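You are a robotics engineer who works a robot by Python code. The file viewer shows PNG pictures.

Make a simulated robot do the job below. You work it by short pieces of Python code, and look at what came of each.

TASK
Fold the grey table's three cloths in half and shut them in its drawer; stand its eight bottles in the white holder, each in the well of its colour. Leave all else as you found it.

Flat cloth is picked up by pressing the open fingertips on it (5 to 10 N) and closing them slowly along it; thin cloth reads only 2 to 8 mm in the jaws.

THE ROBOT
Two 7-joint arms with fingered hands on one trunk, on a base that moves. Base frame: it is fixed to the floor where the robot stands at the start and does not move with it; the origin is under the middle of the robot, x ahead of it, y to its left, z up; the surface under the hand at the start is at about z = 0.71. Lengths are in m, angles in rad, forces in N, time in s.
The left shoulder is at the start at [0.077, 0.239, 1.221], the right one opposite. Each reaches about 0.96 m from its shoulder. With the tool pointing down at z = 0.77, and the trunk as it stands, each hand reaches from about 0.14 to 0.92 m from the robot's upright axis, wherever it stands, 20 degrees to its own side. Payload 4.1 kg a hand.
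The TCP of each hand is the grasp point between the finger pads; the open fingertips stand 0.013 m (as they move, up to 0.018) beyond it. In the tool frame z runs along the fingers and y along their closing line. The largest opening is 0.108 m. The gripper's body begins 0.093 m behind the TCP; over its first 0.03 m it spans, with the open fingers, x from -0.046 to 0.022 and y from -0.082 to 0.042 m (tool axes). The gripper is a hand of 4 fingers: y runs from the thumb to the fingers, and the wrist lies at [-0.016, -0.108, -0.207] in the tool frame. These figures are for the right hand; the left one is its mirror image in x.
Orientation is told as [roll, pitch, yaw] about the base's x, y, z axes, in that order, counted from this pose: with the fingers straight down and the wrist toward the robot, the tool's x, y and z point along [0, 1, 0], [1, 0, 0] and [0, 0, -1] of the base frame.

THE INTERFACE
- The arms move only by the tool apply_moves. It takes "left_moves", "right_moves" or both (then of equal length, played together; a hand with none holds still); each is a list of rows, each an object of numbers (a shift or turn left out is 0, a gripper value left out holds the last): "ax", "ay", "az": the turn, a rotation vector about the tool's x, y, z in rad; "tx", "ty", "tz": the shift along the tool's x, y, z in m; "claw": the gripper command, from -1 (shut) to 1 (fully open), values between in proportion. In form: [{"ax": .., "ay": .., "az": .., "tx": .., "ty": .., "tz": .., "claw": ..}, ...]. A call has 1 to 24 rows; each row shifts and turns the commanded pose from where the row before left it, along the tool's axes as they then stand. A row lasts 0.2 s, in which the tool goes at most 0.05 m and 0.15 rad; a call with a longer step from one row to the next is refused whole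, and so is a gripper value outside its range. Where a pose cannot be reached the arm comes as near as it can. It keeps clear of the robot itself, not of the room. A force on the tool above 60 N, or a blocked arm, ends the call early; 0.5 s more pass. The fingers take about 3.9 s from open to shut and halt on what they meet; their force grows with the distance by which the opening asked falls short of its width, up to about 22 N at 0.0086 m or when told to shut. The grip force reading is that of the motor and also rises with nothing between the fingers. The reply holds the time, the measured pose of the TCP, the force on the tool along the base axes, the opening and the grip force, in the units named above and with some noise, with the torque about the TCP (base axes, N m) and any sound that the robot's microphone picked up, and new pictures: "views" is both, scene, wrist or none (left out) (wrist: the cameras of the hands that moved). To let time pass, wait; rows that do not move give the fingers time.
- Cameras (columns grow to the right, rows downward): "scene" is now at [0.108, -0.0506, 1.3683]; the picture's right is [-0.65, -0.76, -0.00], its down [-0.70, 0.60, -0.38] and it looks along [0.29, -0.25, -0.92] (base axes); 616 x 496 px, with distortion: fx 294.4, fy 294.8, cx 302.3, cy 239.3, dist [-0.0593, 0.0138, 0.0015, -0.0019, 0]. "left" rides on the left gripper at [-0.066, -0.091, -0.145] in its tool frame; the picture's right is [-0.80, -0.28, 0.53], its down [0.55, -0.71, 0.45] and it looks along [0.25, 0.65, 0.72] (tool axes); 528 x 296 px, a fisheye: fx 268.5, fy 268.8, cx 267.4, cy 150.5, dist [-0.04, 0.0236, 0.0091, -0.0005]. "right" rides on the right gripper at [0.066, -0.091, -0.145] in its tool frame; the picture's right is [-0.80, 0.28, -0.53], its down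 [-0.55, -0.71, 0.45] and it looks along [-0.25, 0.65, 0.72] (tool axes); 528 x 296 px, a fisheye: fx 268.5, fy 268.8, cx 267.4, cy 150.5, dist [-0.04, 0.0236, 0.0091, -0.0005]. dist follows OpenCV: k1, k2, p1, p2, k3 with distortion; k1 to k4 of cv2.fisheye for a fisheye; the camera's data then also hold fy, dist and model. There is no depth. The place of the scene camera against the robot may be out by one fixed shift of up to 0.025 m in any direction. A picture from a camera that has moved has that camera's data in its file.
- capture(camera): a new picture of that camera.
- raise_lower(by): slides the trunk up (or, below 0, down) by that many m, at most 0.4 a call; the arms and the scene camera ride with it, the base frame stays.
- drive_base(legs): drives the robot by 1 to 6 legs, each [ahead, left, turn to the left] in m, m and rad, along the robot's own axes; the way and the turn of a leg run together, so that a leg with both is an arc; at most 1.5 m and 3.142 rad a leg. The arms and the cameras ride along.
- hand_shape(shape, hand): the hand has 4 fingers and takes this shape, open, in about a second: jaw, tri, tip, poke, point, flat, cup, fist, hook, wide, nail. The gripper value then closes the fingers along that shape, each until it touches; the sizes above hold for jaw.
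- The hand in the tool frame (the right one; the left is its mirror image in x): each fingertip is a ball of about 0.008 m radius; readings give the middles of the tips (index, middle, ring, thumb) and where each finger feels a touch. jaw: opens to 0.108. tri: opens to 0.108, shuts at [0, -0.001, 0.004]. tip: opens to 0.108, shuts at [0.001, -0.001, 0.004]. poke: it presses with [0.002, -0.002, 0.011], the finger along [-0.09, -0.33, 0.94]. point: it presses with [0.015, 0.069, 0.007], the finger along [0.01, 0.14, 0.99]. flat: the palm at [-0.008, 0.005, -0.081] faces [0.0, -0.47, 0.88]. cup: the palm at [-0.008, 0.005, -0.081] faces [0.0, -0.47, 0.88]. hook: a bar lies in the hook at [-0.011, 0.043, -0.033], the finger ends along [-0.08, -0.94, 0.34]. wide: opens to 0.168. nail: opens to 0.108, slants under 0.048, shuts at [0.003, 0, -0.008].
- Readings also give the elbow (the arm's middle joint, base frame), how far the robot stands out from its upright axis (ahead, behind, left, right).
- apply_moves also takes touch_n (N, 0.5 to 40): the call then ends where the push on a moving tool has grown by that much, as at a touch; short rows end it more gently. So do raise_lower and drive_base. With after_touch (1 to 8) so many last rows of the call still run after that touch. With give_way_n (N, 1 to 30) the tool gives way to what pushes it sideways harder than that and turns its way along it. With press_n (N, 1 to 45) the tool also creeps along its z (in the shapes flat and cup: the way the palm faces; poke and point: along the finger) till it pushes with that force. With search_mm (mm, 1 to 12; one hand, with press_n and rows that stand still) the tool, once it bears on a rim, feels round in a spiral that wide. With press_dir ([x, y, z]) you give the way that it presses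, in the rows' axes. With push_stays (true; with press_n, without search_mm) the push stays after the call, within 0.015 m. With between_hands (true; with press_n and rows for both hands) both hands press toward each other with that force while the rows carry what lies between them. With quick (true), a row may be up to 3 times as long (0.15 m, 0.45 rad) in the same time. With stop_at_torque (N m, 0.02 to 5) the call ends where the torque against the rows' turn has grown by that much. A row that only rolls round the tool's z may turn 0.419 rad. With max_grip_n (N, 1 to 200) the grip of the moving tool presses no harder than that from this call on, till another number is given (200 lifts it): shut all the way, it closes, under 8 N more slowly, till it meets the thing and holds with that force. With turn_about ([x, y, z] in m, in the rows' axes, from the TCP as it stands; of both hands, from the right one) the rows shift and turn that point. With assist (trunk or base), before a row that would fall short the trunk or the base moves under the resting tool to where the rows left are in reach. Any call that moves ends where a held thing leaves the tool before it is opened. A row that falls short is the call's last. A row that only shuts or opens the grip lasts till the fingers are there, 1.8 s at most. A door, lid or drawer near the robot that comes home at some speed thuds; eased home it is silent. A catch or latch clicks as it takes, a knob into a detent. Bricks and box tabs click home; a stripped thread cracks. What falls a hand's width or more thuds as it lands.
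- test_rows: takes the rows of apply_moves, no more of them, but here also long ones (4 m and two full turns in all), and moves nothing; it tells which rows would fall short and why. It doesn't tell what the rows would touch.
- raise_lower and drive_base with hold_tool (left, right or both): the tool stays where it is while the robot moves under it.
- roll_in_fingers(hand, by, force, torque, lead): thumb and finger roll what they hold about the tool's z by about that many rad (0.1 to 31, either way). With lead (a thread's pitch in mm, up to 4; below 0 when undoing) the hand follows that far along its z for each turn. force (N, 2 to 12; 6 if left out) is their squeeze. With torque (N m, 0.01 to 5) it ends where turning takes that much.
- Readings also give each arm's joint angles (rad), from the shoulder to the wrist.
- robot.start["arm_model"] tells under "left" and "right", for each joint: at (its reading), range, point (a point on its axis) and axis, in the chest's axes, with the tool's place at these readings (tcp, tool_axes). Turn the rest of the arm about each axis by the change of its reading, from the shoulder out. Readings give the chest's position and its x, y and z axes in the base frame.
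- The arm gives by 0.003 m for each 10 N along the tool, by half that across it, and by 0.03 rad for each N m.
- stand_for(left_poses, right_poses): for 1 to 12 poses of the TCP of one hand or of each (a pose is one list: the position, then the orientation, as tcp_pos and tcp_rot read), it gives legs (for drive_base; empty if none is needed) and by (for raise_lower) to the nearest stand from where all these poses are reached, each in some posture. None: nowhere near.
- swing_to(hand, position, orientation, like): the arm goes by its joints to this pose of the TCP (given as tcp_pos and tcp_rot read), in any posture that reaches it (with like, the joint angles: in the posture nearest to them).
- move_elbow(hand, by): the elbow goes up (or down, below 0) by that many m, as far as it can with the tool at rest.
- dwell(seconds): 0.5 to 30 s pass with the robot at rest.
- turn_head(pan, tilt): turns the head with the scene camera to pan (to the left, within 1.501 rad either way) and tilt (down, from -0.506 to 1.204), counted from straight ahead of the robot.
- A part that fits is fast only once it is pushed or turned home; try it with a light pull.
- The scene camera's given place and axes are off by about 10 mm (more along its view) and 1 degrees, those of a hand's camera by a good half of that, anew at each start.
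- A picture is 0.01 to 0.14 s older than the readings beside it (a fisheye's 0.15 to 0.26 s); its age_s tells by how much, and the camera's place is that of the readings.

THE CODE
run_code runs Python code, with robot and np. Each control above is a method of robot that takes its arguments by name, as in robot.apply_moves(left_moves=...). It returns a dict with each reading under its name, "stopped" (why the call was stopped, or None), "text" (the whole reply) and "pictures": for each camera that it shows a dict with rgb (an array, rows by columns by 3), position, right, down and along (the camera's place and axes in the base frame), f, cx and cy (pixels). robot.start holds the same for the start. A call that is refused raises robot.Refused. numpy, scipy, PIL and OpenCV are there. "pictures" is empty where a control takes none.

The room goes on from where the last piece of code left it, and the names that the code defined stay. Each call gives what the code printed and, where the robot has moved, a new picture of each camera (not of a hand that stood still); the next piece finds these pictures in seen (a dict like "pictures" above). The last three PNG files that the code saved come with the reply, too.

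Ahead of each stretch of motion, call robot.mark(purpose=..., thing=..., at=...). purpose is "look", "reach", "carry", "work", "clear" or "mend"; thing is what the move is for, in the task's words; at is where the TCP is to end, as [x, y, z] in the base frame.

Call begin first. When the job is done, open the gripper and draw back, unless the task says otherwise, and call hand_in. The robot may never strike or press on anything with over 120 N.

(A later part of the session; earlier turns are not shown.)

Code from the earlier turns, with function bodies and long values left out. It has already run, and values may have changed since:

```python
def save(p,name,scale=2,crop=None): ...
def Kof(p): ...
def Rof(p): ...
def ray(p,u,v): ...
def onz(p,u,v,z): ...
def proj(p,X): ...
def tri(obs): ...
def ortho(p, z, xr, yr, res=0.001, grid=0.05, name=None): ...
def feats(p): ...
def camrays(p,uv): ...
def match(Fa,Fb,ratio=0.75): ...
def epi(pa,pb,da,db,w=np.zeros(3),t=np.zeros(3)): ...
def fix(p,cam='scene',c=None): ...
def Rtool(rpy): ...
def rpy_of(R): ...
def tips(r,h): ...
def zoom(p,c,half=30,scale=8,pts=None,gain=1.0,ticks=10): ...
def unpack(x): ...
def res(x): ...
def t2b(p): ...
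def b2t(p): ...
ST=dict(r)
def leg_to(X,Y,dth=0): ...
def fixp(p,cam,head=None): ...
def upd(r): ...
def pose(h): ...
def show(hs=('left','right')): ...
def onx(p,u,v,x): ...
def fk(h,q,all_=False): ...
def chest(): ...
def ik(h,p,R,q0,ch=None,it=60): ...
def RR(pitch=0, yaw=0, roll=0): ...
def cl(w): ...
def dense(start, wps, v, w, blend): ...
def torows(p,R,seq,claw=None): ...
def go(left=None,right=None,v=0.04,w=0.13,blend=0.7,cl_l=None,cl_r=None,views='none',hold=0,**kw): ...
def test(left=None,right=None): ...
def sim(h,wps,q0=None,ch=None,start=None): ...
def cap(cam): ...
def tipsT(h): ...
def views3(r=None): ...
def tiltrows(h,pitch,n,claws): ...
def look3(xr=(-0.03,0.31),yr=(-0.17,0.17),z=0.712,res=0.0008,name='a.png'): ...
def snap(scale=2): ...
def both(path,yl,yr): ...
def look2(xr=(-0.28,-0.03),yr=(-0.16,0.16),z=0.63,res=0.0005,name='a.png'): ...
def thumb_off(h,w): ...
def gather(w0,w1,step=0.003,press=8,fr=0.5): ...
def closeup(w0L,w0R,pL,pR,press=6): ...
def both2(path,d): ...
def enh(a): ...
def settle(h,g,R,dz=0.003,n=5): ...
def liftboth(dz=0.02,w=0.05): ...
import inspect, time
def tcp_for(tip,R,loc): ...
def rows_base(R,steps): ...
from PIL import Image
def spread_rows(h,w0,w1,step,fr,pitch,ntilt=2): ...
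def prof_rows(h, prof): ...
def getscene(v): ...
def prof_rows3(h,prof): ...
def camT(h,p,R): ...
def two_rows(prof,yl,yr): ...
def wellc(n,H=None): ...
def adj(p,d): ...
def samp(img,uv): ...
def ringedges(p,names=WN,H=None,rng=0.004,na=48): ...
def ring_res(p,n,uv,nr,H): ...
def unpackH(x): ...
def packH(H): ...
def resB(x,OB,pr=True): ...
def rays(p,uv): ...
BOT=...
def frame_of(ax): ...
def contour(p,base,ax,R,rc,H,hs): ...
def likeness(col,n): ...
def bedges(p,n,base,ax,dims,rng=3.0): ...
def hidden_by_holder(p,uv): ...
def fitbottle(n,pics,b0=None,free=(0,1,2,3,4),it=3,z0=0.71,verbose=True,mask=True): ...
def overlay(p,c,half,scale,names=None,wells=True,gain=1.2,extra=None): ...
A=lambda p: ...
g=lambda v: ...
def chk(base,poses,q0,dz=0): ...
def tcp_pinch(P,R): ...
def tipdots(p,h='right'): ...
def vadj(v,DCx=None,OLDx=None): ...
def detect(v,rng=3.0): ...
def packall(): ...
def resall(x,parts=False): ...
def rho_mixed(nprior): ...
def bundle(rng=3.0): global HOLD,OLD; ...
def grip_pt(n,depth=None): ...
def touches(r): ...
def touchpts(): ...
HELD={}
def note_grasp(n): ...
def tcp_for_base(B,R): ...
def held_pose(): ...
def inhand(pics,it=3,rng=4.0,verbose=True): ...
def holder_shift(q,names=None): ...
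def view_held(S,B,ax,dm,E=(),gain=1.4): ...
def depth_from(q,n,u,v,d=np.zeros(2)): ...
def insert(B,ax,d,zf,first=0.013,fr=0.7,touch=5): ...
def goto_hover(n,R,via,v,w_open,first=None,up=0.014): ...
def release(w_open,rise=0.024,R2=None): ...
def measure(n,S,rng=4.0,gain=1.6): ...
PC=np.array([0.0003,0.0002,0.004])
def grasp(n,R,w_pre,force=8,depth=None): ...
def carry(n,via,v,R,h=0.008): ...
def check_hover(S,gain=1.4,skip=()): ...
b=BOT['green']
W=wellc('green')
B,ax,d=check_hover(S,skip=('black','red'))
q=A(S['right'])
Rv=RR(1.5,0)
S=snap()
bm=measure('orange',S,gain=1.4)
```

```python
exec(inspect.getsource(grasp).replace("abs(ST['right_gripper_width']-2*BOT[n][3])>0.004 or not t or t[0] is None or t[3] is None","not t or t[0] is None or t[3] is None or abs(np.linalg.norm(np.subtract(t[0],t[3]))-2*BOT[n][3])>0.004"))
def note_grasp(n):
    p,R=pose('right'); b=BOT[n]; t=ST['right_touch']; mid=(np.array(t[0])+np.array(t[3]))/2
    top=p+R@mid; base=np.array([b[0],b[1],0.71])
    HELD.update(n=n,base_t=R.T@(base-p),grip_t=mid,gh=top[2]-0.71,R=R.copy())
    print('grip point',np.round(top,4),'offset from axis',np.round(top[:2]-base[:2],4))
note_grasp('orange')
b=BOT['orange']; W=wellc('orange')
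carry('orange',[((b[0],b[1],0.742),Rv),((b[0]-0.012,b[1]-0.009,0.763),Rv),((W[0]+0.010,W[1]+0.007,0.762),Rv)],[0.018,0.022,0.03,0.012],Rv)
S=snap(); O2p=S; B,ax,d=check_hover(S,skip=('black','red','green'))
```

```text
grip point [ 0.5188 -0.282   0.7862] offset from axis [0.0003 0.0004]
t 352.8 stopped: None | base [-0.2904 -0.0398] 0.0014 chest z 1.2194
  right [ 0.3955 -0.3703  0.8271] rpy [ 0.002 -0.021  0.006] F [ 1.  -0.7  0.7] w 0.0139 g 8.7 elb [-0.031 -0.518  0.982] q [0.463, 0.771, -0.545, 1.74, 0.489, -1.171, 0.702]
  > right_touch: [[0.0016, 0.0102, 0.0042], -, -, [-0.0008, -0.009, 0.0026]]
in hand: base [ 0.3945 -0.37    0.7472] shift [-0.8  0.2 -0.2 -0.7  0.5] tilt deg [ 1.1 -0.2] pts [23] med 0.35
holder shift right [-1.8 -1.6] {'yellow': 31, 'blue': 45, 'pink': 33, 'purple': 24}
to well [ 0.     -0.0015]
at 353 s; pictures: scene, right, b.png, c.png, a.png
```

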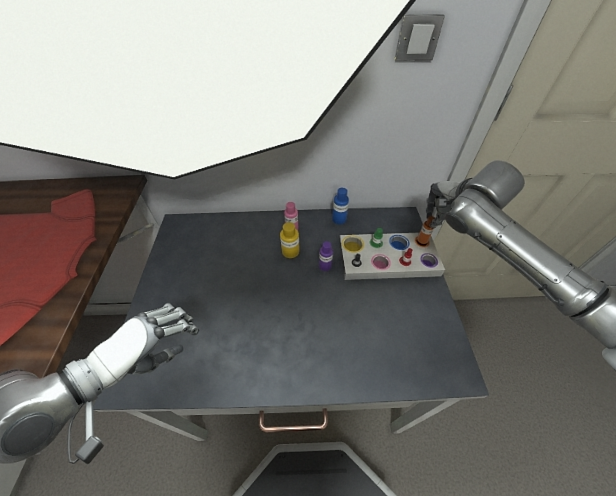

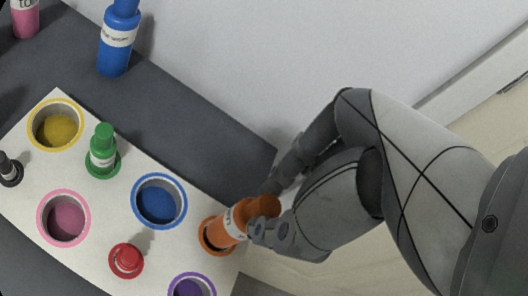

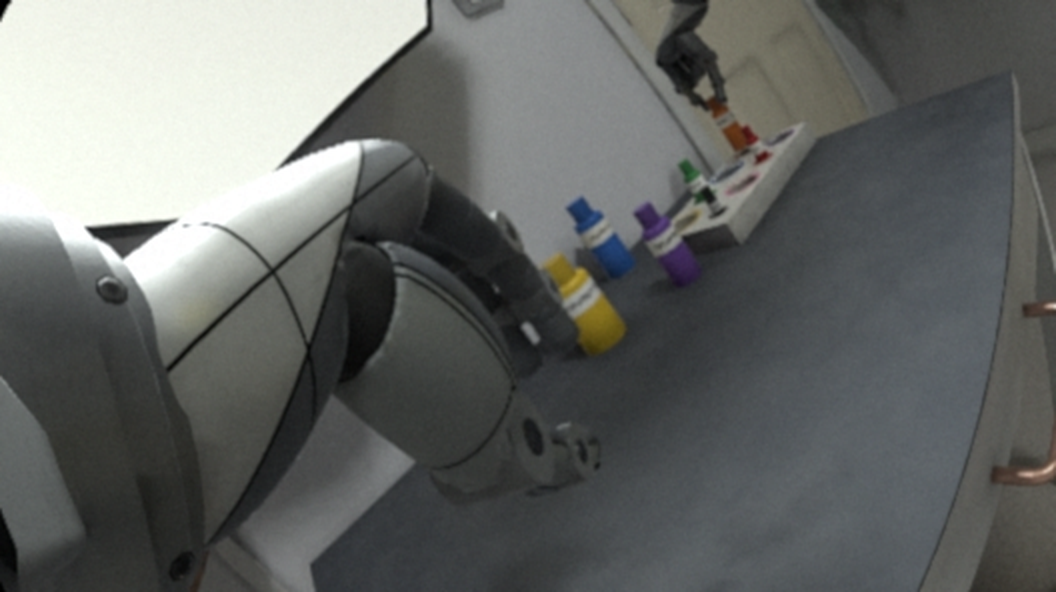

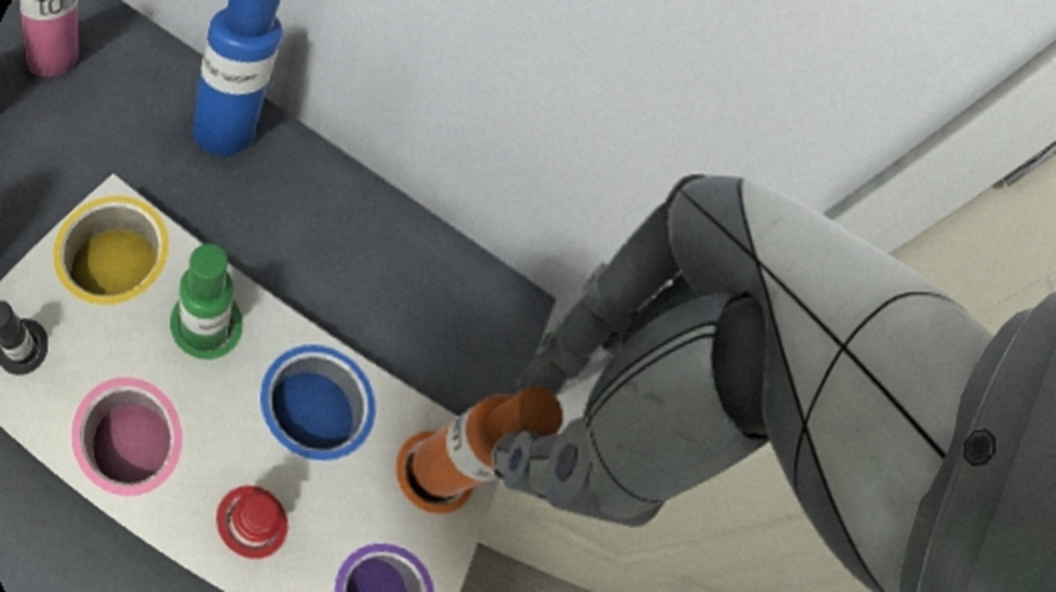

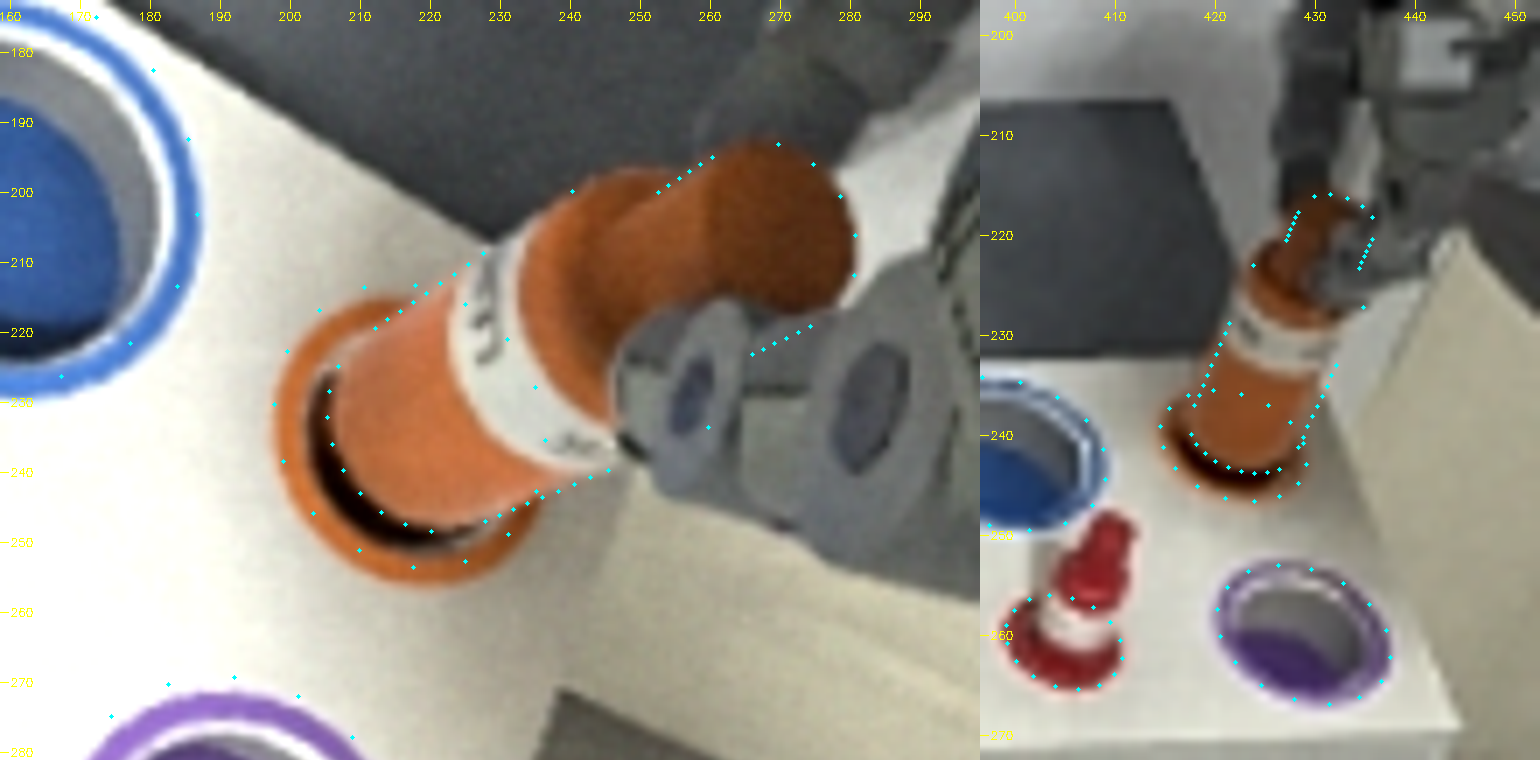

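```python
r=insert(B,ax,d,0.717,fr=0.6)
S=snap(); O3p=S
q=A(S['right']); Image.fromarray(overlay(q,(245,215),(60,45),8,names=[],gain=1.2)).save('a.png')
```

```text
t 355.7 stopped: stopped in row 10 (right hand): the force on the tool changed by as much as was asked; the commanded pose now lies on the row's line, as far along as the tool got | base [-0.2904 -0.0398] 0.0014 chest z 1.2195
  right [ 0.3954 -0.3717  0.798 ] rpy [ 0.002 -0.023  0.006] F [-0.4 -1.6 -0.2] w 0.0139 g 9.2 elb [-0.036 -0.514  0.975] q [0.445, 0.754, -0.572, 1.686, 0.459, -1.103, 0.703]
  > right_touch: [[0.001, 0.0107, 0.0048], -, -, [-0.0005, -0.0093, 0.0027]]
  > stopped in row 10 (right hand): the force on the tool changed by as much as was asked; the commanded pose now lies on the row's line, as far along as the tool got
foot z 0.7181
at 356 s; pictures: scene, right, b.png, c.png, a.png
```

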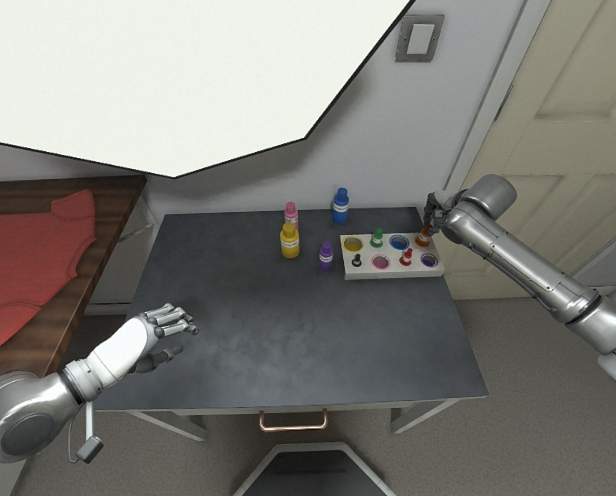

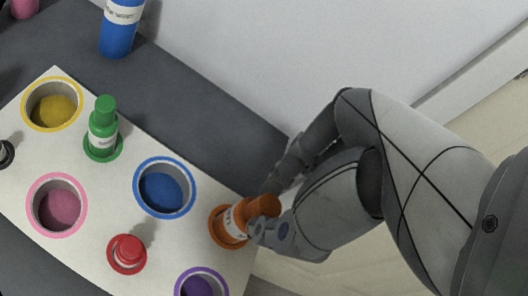

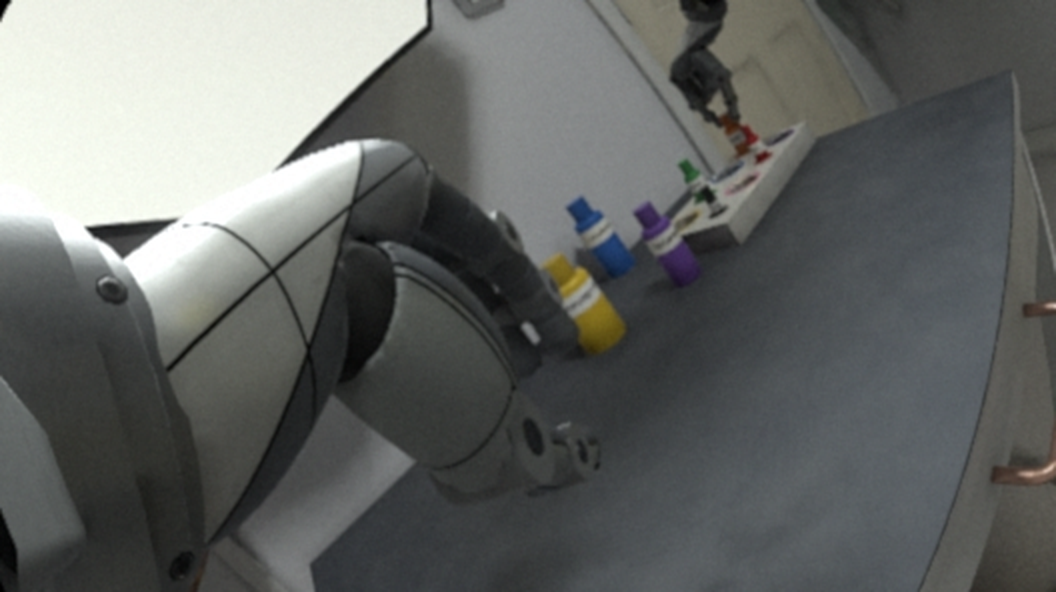

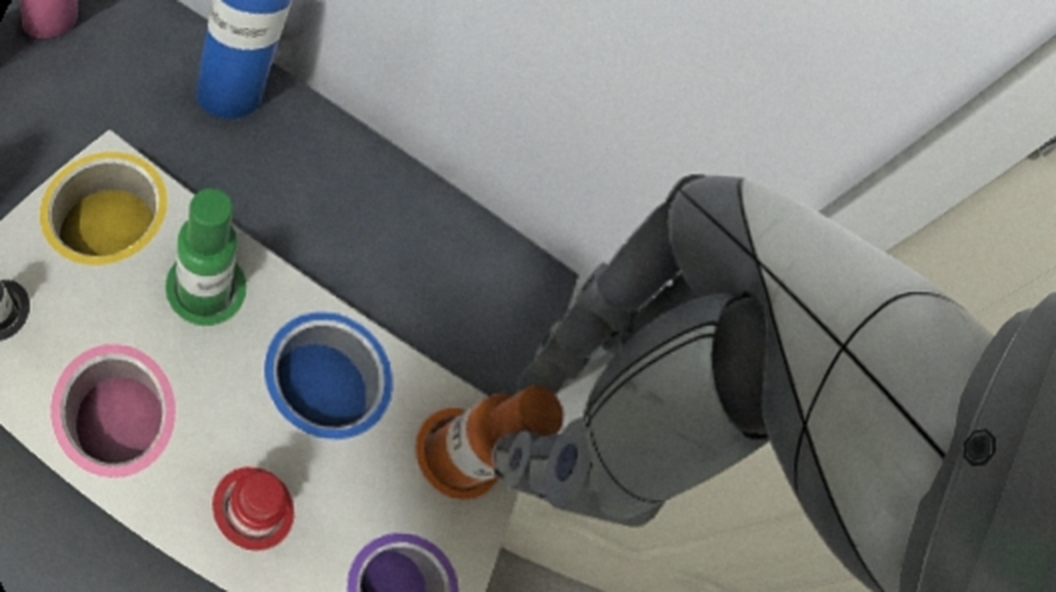

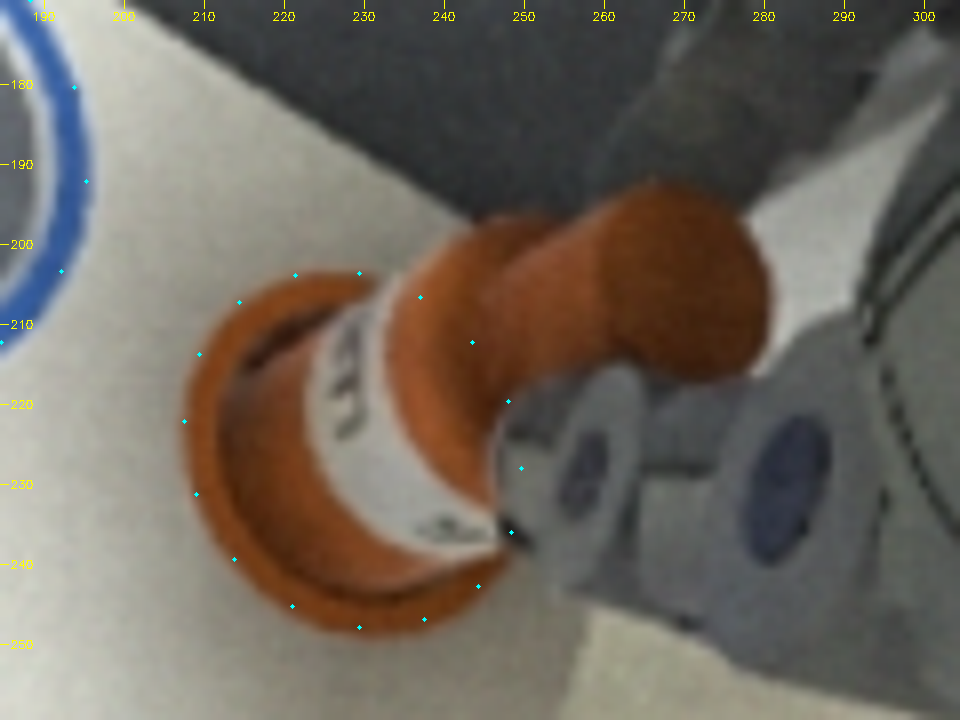

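```python
BOT['purple'][2:4]=[0.0168,0.0112]
release(0.032,0.023)
goto_hover('purple',Rv,[(np.array([0.389,-0.345,0.838]),Rv),(np.array([0.346,-0.108,0.839]),Rv)],[0.022,0.042,0.013],0.038)
S=snap(); U1p=S; bm=measure('purple',S,gain=1.6)
```

```text
t 361.1 stopped: None | base [-0.2904 -0.0398] 0.0024 chest z 1.22
  right [ 0.3438 -0.0917  0.8198] rpy [ 0.002 -0.03  -0.003] F [-0.4 -2.  -0.8] w 0.0357 g 0.1 elb [ 0.019 -0.357  0.925] q [0.583, 0.333, -0.853, 1.784, 0.086, -1.508, 1.045]
purple measured [ 0.3424 -0.0905  0.0169  0.0113  0.092   0.0727] change mm [-1.1  1.7  0.1  0.1 -0.2] pts 35
at 361 s; pictures: scene, right, b.png, c.png, a.png
```

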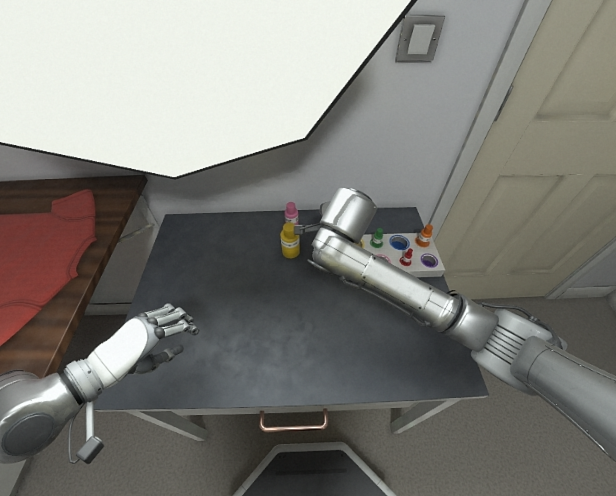

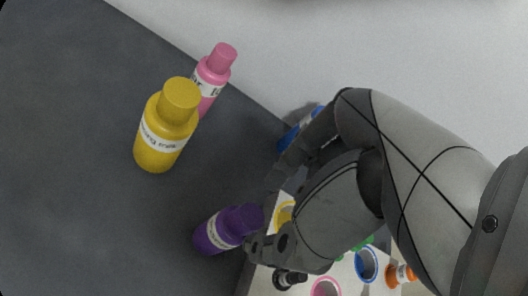

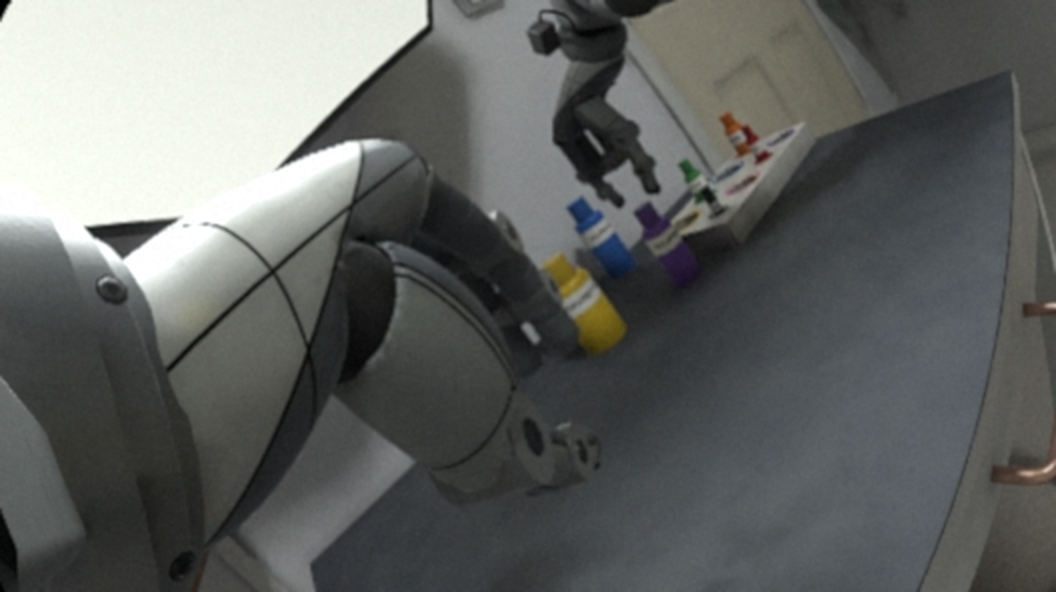

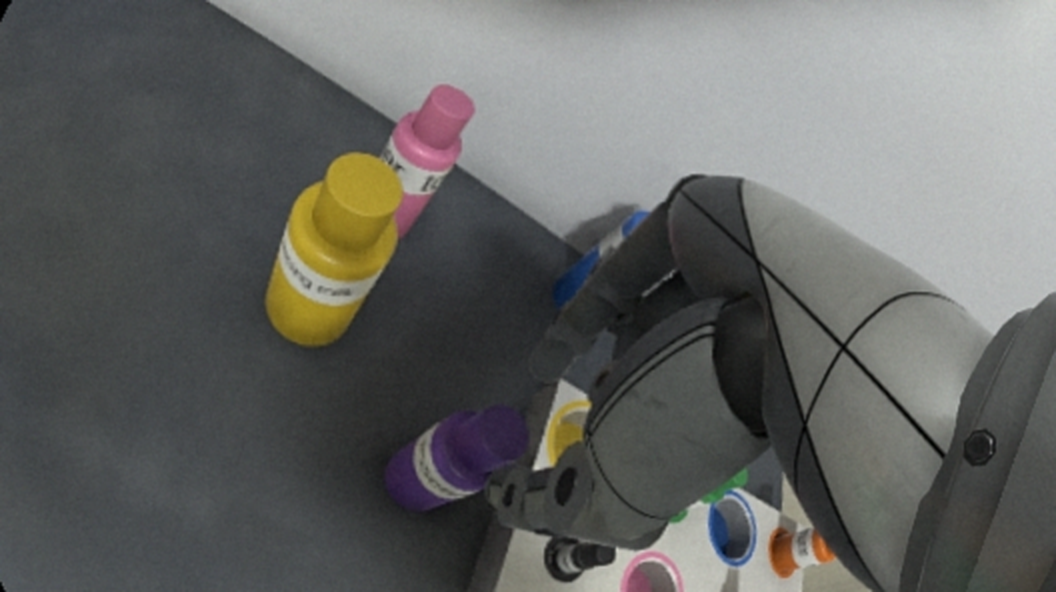

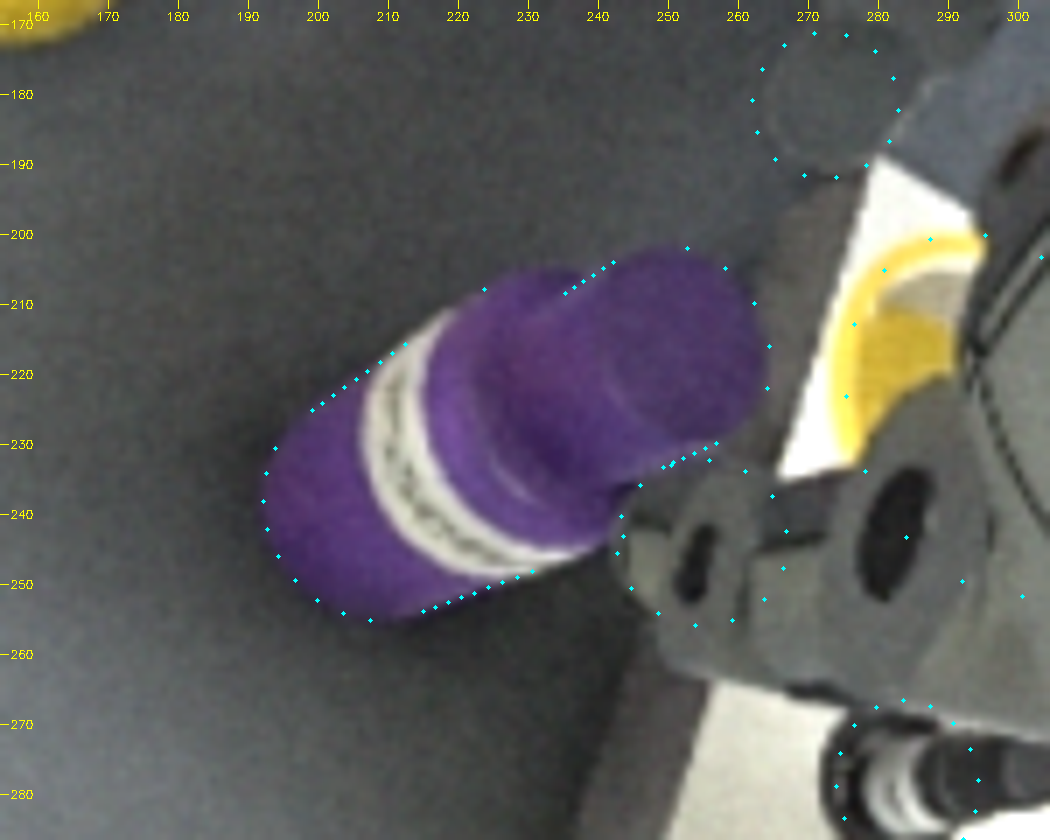

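```python
BOT['purple']=bm
grasp('purple',Rv,0.034,10)
b=BOT['purple']; W=wellc('purple')
carry('purple',[((b[0],b[1],0.745),Rv),((0.328,-0.112,0.785),Rv),((0.312,-0.20,0.806),Rv),((0.314,-0.33,0.805),Rv),((W[0]-0.002,W[1]+0.002,0.775),Rv)],[0.018,0.025,0.035,0.035,0.025,0.012],Rv)
S=snap(); U2p=S; B,ax,d=check_hover(S,skip=('black','red','green','orange'))
```

```text
err [0.0004 0.0001 0.0003] F [ 0.2 -1.5  0.9]
t 363.9 stopped: None | base [-0.2904 -0.0398] 0.0014 chest z 1.22
  right [ 0.3425 -0.0907  0.7976] rpy [ 0.    -0.028 -0.003] F [ 0.8 -1.4  1. ] w 0.0162 g 10.0 elb [ 0.011 -0.356  0.919] q [0.56, 0.325, -0.871, 1.742, 0.061, -1.459, 1.054]
  > right_touch: [[0.001, 0.0098, 0.0033], -, -, [-0.0014, -0.0119, 0.0033]]
grip point [ 0.3415 -0.0909  0.7943] offset from axis [-0.0009 -0.0004]
t 368.0 stopped: None | base [-0.2904 -0.0398] 0.0014 chest z 1.2192
  right [ 0.3315 -0.3706  0.8358] rpy [-0.003 -0.024 -0.001] F [0.8 0.2 0.5] w 0.0159 g 9.8 elb [-0.083 -0.528  0.96 ] q [0.304, 0.773, -0.445, 1.963, 0.422, -1.279, 0.71]
  > right_touch: [[-0.0003, 0.0095, 0.0033], -, -, [-0.0014, -0.0115, 0.0034]]
in hand: base [ 0.3313 -0.3722  0.7482] shift [ 0.3 -1.5  0.4 -1.2  0.5] tilt deg [-0.3  0.1] pts [18] med 0.36
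holder shift right [-0.2 -0.5] {'yellow': 40, 'blue': 40, 'pink': 42}
to well [-0.0009  0.0016]
at 368 s; pictures: scene, right, b.png, c.png, a.png
```

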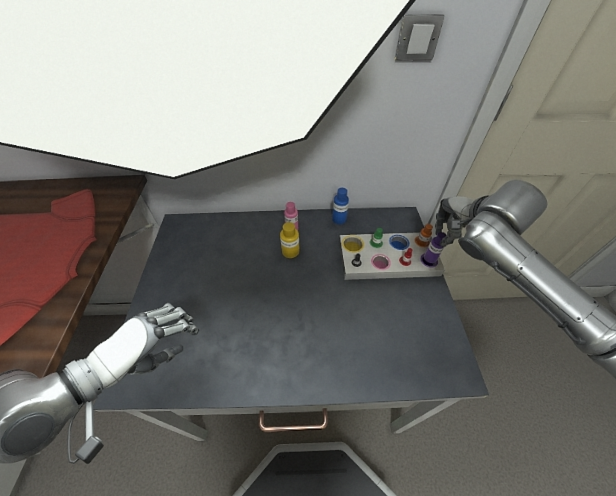

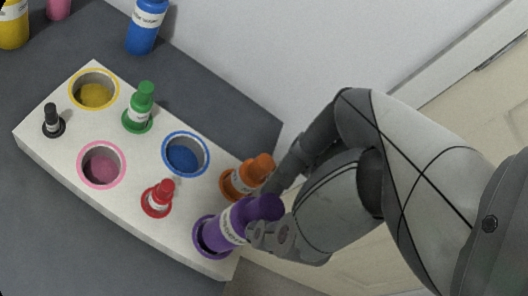

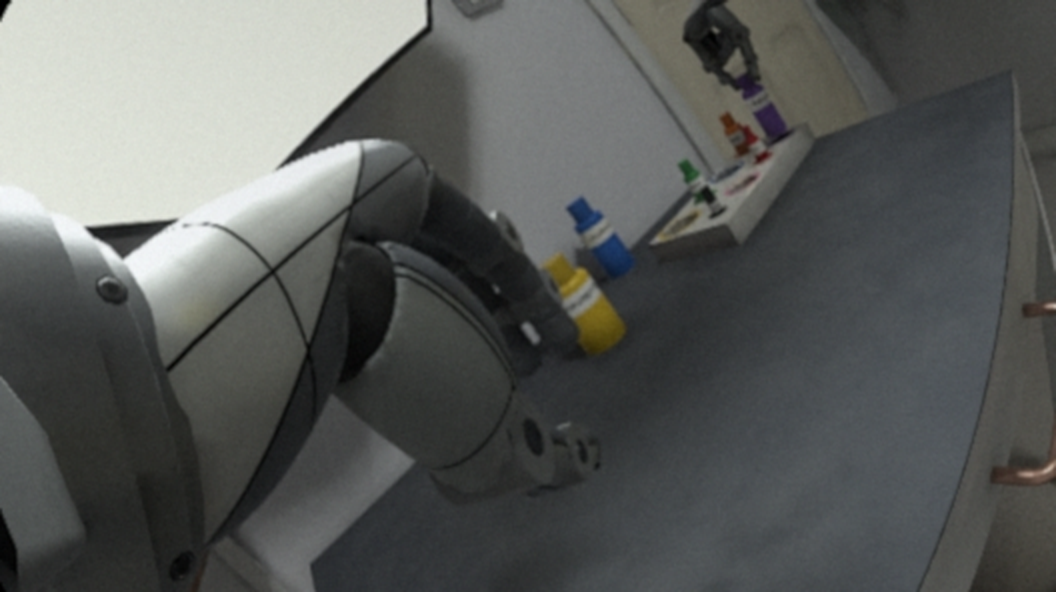

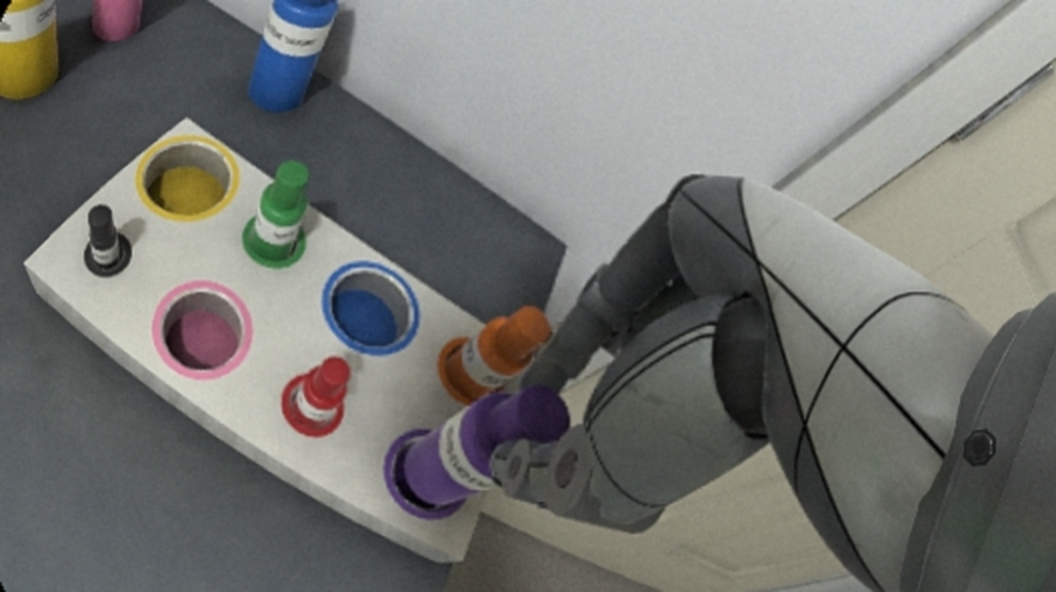

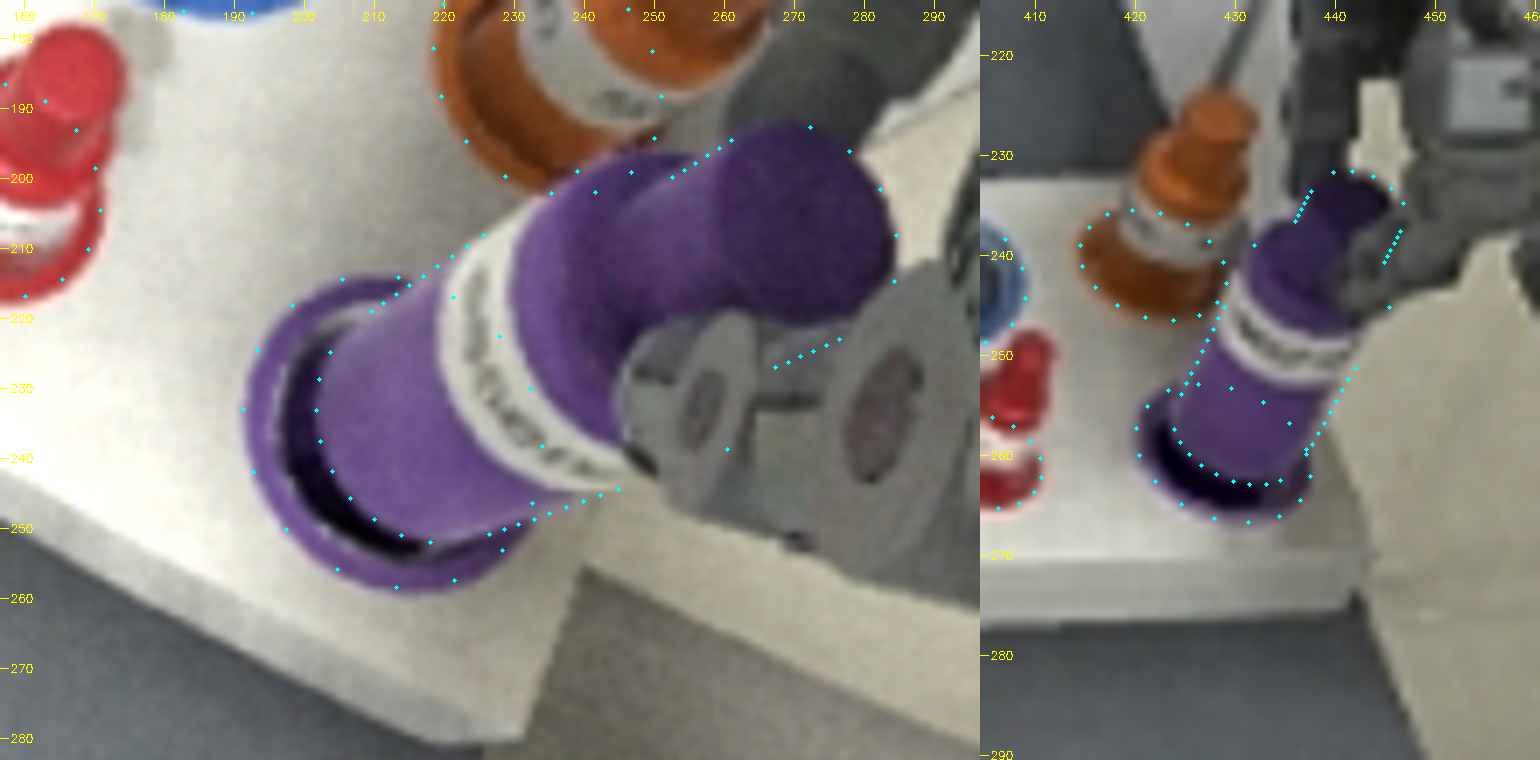

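```python
import inspect
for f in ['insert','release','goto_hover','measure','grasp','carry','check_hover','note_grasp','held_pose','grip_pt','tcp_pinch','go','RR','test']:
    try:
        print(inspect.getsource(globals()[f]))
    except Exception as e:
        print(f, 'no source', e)
print(B,ax,d)
show(['right'])
print(BOT, HELD, PC)
```

```text
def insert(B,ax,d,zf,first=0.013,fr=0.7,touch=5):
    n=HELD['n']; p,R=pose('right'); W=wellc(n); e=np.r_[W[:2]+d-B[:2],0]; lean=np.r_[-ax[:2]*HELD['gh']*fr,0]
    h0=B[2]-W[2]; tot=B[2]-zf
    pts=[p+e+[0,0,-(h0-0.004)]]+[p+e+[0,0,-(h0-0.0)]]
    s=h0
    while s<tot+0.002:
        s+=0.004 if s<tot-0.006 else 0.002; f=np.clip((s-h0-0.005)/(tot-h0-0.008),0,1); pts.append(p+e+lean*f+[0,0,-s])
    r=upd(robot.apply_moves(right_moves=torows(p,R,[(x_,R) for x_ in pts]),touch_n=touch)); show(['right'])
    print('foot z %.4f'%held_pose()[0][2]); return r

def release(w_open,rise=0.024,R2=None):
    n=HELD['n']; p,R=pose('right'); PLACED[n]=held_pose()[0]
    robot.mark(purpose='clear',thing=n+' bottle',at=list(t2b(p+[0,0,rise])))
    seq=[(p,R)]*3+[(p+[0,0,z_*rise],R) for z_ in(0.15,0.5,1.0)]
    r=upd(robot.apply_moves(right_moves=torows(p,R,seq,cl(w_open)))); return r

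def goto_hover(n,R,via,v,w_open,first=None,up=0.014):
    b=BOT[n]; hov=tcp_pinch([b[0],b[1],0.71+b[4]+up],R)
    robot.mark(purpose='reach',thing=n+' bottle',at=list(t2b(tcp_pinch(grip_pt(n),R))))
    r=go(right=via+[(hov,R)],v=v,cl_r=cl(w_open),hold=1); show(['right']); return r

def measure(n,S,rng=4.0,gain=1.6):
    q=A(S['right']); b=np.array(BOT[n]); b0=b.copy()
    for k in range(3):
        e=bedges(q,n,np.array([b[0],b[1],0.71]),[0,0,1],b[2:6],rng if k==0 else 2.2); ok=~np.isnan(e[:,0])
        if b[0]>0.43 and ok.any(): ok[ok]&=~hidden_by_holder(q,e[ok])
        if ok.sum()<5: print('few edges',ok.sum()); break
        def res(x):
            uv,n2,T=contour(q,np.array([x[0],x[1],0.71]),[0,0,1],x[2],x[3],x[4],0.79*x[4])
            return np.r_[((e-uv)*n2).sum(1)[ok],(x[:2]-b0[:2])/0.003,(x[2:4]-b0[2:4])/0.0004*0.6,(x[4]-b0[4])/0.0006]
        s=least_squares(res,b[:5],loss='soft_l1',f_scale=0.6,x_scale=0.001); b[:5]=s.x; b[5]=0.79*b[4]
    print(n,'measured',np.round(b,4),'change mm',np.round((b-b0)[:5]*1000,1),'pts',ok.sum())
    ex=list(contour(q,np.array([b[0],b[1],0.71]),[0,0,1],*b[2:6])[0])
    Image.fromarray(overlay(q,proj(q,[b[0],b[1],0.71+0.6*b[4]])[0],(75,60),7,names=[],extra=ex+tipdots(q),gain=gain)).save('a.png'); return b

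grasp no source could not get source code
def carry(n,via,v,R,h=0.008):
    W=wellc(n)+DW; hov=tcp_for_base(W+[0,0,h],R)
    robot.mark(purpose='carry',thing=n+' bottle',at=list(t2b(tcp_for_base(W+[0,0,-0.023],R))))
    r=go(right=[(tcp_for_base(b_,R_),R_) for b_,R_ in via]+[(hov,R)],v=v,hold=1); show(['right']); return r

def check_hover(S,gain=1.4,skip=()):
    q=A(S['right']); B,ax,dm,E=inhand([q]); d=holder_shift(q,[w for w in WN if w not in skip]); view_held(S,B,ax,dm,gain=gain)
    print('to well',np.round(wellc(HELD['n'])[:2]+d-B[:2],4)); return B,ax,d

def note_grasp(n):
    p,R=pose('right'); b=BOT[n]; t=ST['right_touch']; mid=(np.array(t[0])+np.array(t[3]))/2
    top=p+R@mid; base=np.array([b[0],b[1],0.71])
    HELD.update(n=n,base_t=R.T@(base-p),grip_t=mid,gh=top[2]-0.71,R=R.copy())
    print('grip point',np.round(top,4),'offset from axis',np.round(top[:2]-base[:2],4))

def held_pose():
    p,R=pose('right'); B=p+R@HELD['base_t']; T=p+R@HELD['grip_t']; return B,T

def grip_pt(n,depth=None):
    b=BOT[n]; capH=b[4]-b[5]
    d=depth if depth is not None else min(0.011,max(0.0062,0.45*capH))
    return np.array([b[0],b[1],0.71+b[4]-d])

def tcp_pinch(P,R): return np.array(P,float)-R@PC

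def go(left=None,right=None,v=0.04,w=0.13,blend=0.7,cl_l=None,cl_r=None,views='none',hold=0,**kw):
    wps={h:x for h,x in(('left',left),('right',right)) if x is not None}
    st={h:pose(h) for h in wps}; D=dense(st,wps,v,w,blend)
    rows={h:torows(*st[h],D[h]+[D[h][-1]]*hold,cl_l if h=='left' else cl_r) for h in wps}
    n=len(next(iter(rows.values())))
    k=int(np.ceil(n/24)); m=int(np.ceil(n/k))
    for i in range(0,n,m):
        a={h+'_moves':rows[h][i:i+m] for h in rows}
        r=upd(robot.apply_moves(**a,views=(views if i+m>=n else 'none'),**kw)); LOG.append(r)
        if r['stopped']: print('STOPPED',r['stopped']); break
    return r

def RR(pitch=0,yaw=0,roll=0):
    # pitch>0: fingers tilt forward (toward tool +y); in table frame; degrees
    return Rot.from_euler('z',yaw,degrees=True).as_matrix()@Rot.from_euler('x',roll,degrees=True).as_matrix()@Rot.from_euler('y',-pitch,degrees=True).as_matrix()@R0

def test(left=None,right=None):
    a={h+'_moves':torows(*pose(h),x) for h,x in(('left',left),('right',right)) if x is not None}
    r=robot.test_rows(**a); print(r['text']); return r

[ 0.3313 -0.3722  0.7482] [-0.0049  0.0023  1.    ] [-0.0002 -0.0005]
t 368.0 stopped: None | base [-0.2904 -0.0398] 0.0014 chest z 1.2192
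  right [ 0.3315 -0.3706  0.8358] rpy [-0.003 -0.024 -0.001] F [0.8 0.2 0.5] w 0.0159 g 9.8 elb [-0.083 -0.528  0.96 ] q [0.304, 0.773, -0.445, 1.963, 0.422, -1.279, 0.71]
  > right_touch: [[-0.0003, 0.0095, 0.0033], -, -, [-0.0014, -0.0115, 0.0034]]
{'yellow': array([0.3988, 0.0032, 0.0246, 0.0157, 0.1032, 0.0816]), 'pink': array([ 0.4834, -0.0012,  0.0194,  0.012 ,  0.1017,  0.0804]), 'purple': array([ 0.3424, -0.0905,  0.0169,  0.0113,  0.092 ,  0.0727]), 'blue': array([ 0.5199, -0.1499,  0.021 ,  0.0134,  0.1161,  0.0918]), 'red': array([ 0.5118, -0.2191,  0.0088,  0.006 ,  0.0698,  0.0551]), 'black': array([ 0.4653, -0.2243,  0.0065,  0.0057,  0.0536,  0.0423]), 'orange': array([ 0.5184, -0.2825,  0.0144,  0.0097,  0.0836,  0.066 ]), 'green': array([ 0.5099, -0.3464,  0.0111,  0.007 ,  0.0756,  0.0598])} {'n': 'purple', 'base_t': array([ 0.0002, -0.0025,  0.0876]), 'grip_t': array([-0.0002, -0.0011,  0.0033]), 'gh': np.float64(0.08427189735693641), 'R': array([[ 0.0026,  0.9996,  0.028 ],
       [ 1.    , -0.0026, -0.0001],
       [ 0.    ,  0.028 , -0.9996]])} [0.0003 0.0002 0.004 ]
at 368 s; pictures: none, as the robot has not moved
```

```python
r=insert(B,ax,d,0.717,fr=0.6)
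print(r['stopped'])
```

```text
t 370.9 stopped: stopped in row 10 (right hand): the force on the tool changed by as much as was asked; the commanded pose now lies on the row's line, as far along as the tool got | base [-0.2904 -0.0398] 0.0024 chest z 1.2198
  right [ 0.3307 -0.369   0.8048] rpy [-0.003 -0.026 -0.001] F [ 0.9 -2.   1.8] w 0.0169 g 9.8 elb [-0.091 -0.522  0.951] q [0.279, 0.75, -0.478, 1.908, 0.377, -1.208, 0.714]
  > right_touch: [[-0.0006, 0.0102, 0.0046], -, -, [-0.0011, -0.0125, 0.003]]
  > stopped in row 10 (right hand): the force on the tool changed by as much as was asked; the commanded pose now lies on the row's line, as far along as the tool got
foot z 0.7172
stopped in row 10 (right hand): the force on the tool changed by as much as was asked; the commanded pose now lies on the row's line, as far along as the tool got
at 371 s; pictures: scene, right
```

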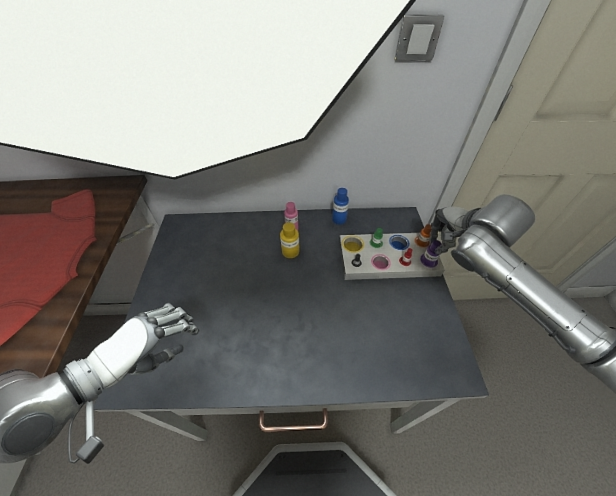

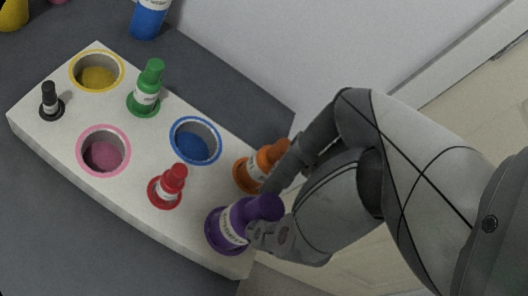

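```python
r=release(0.035,0.024); show(['right'])
print(tipsT('right'))
print({k:ST[k] for k in ST if 'tip' in k and 'right' in k})
Ry=RR(1,0,40)
hov=tcp_pinch([BOT['yellow'][0],BOT['yellow'][1],0.71+BOT['yellow'][4]+0.014],Ry)
via=[(np.array([0.335,-0.34,0.848]),RR(1.5,0,8)),(np.array([0.365,-0.17,0.86]),RR(1,0,36)),(np.array([0.395,-0.03,0.85]),Ry)]
test(right=via+[(hov,Ry)])
import dis
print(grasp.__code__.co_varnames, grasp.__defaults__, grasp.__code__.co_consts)
```

```text
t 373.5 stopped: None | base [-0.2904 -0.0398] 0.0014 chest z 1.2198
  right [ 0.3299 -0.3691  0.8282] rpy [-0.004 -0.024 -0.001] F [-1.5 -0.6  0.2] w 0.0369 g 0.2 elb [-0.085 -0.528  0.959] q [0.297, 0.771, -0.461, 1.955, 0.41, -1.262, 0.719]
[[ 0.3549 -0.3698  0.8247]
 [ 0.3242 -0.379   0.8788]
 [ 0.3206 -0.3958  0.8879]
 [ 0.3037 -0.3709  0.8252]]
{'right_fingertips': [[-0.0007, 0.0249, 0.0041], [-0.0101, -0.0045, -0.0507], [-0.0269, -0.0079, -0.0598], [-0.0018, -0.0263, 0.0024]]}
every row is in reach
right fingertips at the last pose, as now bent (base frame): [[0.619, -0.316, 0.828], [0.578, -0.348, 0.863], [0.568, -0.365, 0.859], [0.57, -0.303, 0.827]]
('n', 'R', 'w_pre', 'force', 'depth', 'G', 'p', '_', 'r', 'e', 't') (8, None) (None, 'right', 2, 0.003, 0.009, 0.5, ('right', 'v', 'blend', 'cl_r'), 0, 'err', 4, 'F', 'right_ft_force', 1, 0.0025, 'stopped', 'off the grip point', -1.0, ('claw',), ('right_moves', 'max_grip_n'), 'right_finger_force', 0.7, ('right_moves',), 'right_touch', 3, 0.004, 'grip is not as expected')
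at 374 s; pictures: scene, right
```

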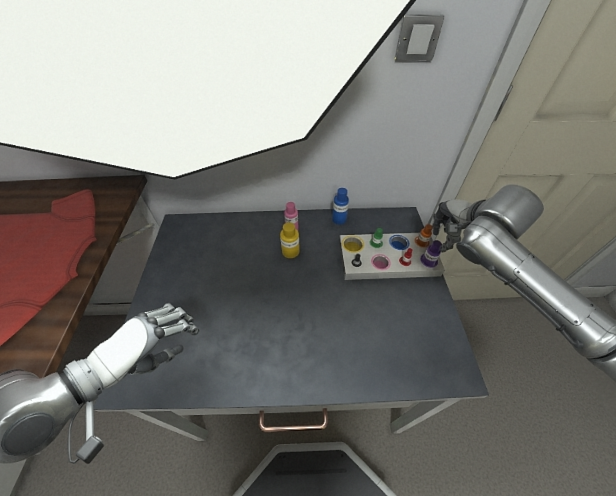

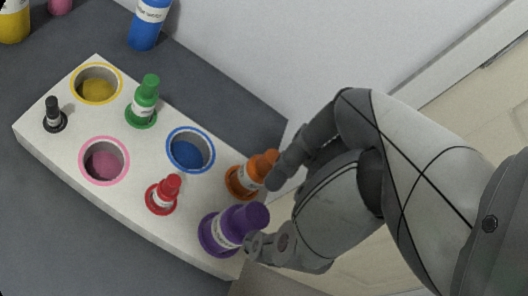

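```python
r=goto_hover('yellow',Ry,via,[0.03,0.04,0.04,0.025],0.047)
S=snap(); bm=measure('yellow',S,gain=1.4)
```

```text
t 376.7 stopped: None | base [-0.2904 -0.0398] 0.0024 chest z 1.2194
  right [0.3983 0.0018 0.8301] rpy [ 0.698 -0.012 -0.012] F [-0.2 -0.7  0.2] w 0.0471 g 0.1 elb [ 0.003 -0.322  0.906] q [0.525, 0.215, -0.623, 1.593, 0.384, -0.935, 1.079]
yellow measured [0.3987 0.0035 0.0252 0.016  0.1033 0.0816] change mm [-0.2  0.2  0.6  0.3  0.1] pts 19
at 377 s; pictures: scene, right, b.png, c.png, a.png
```

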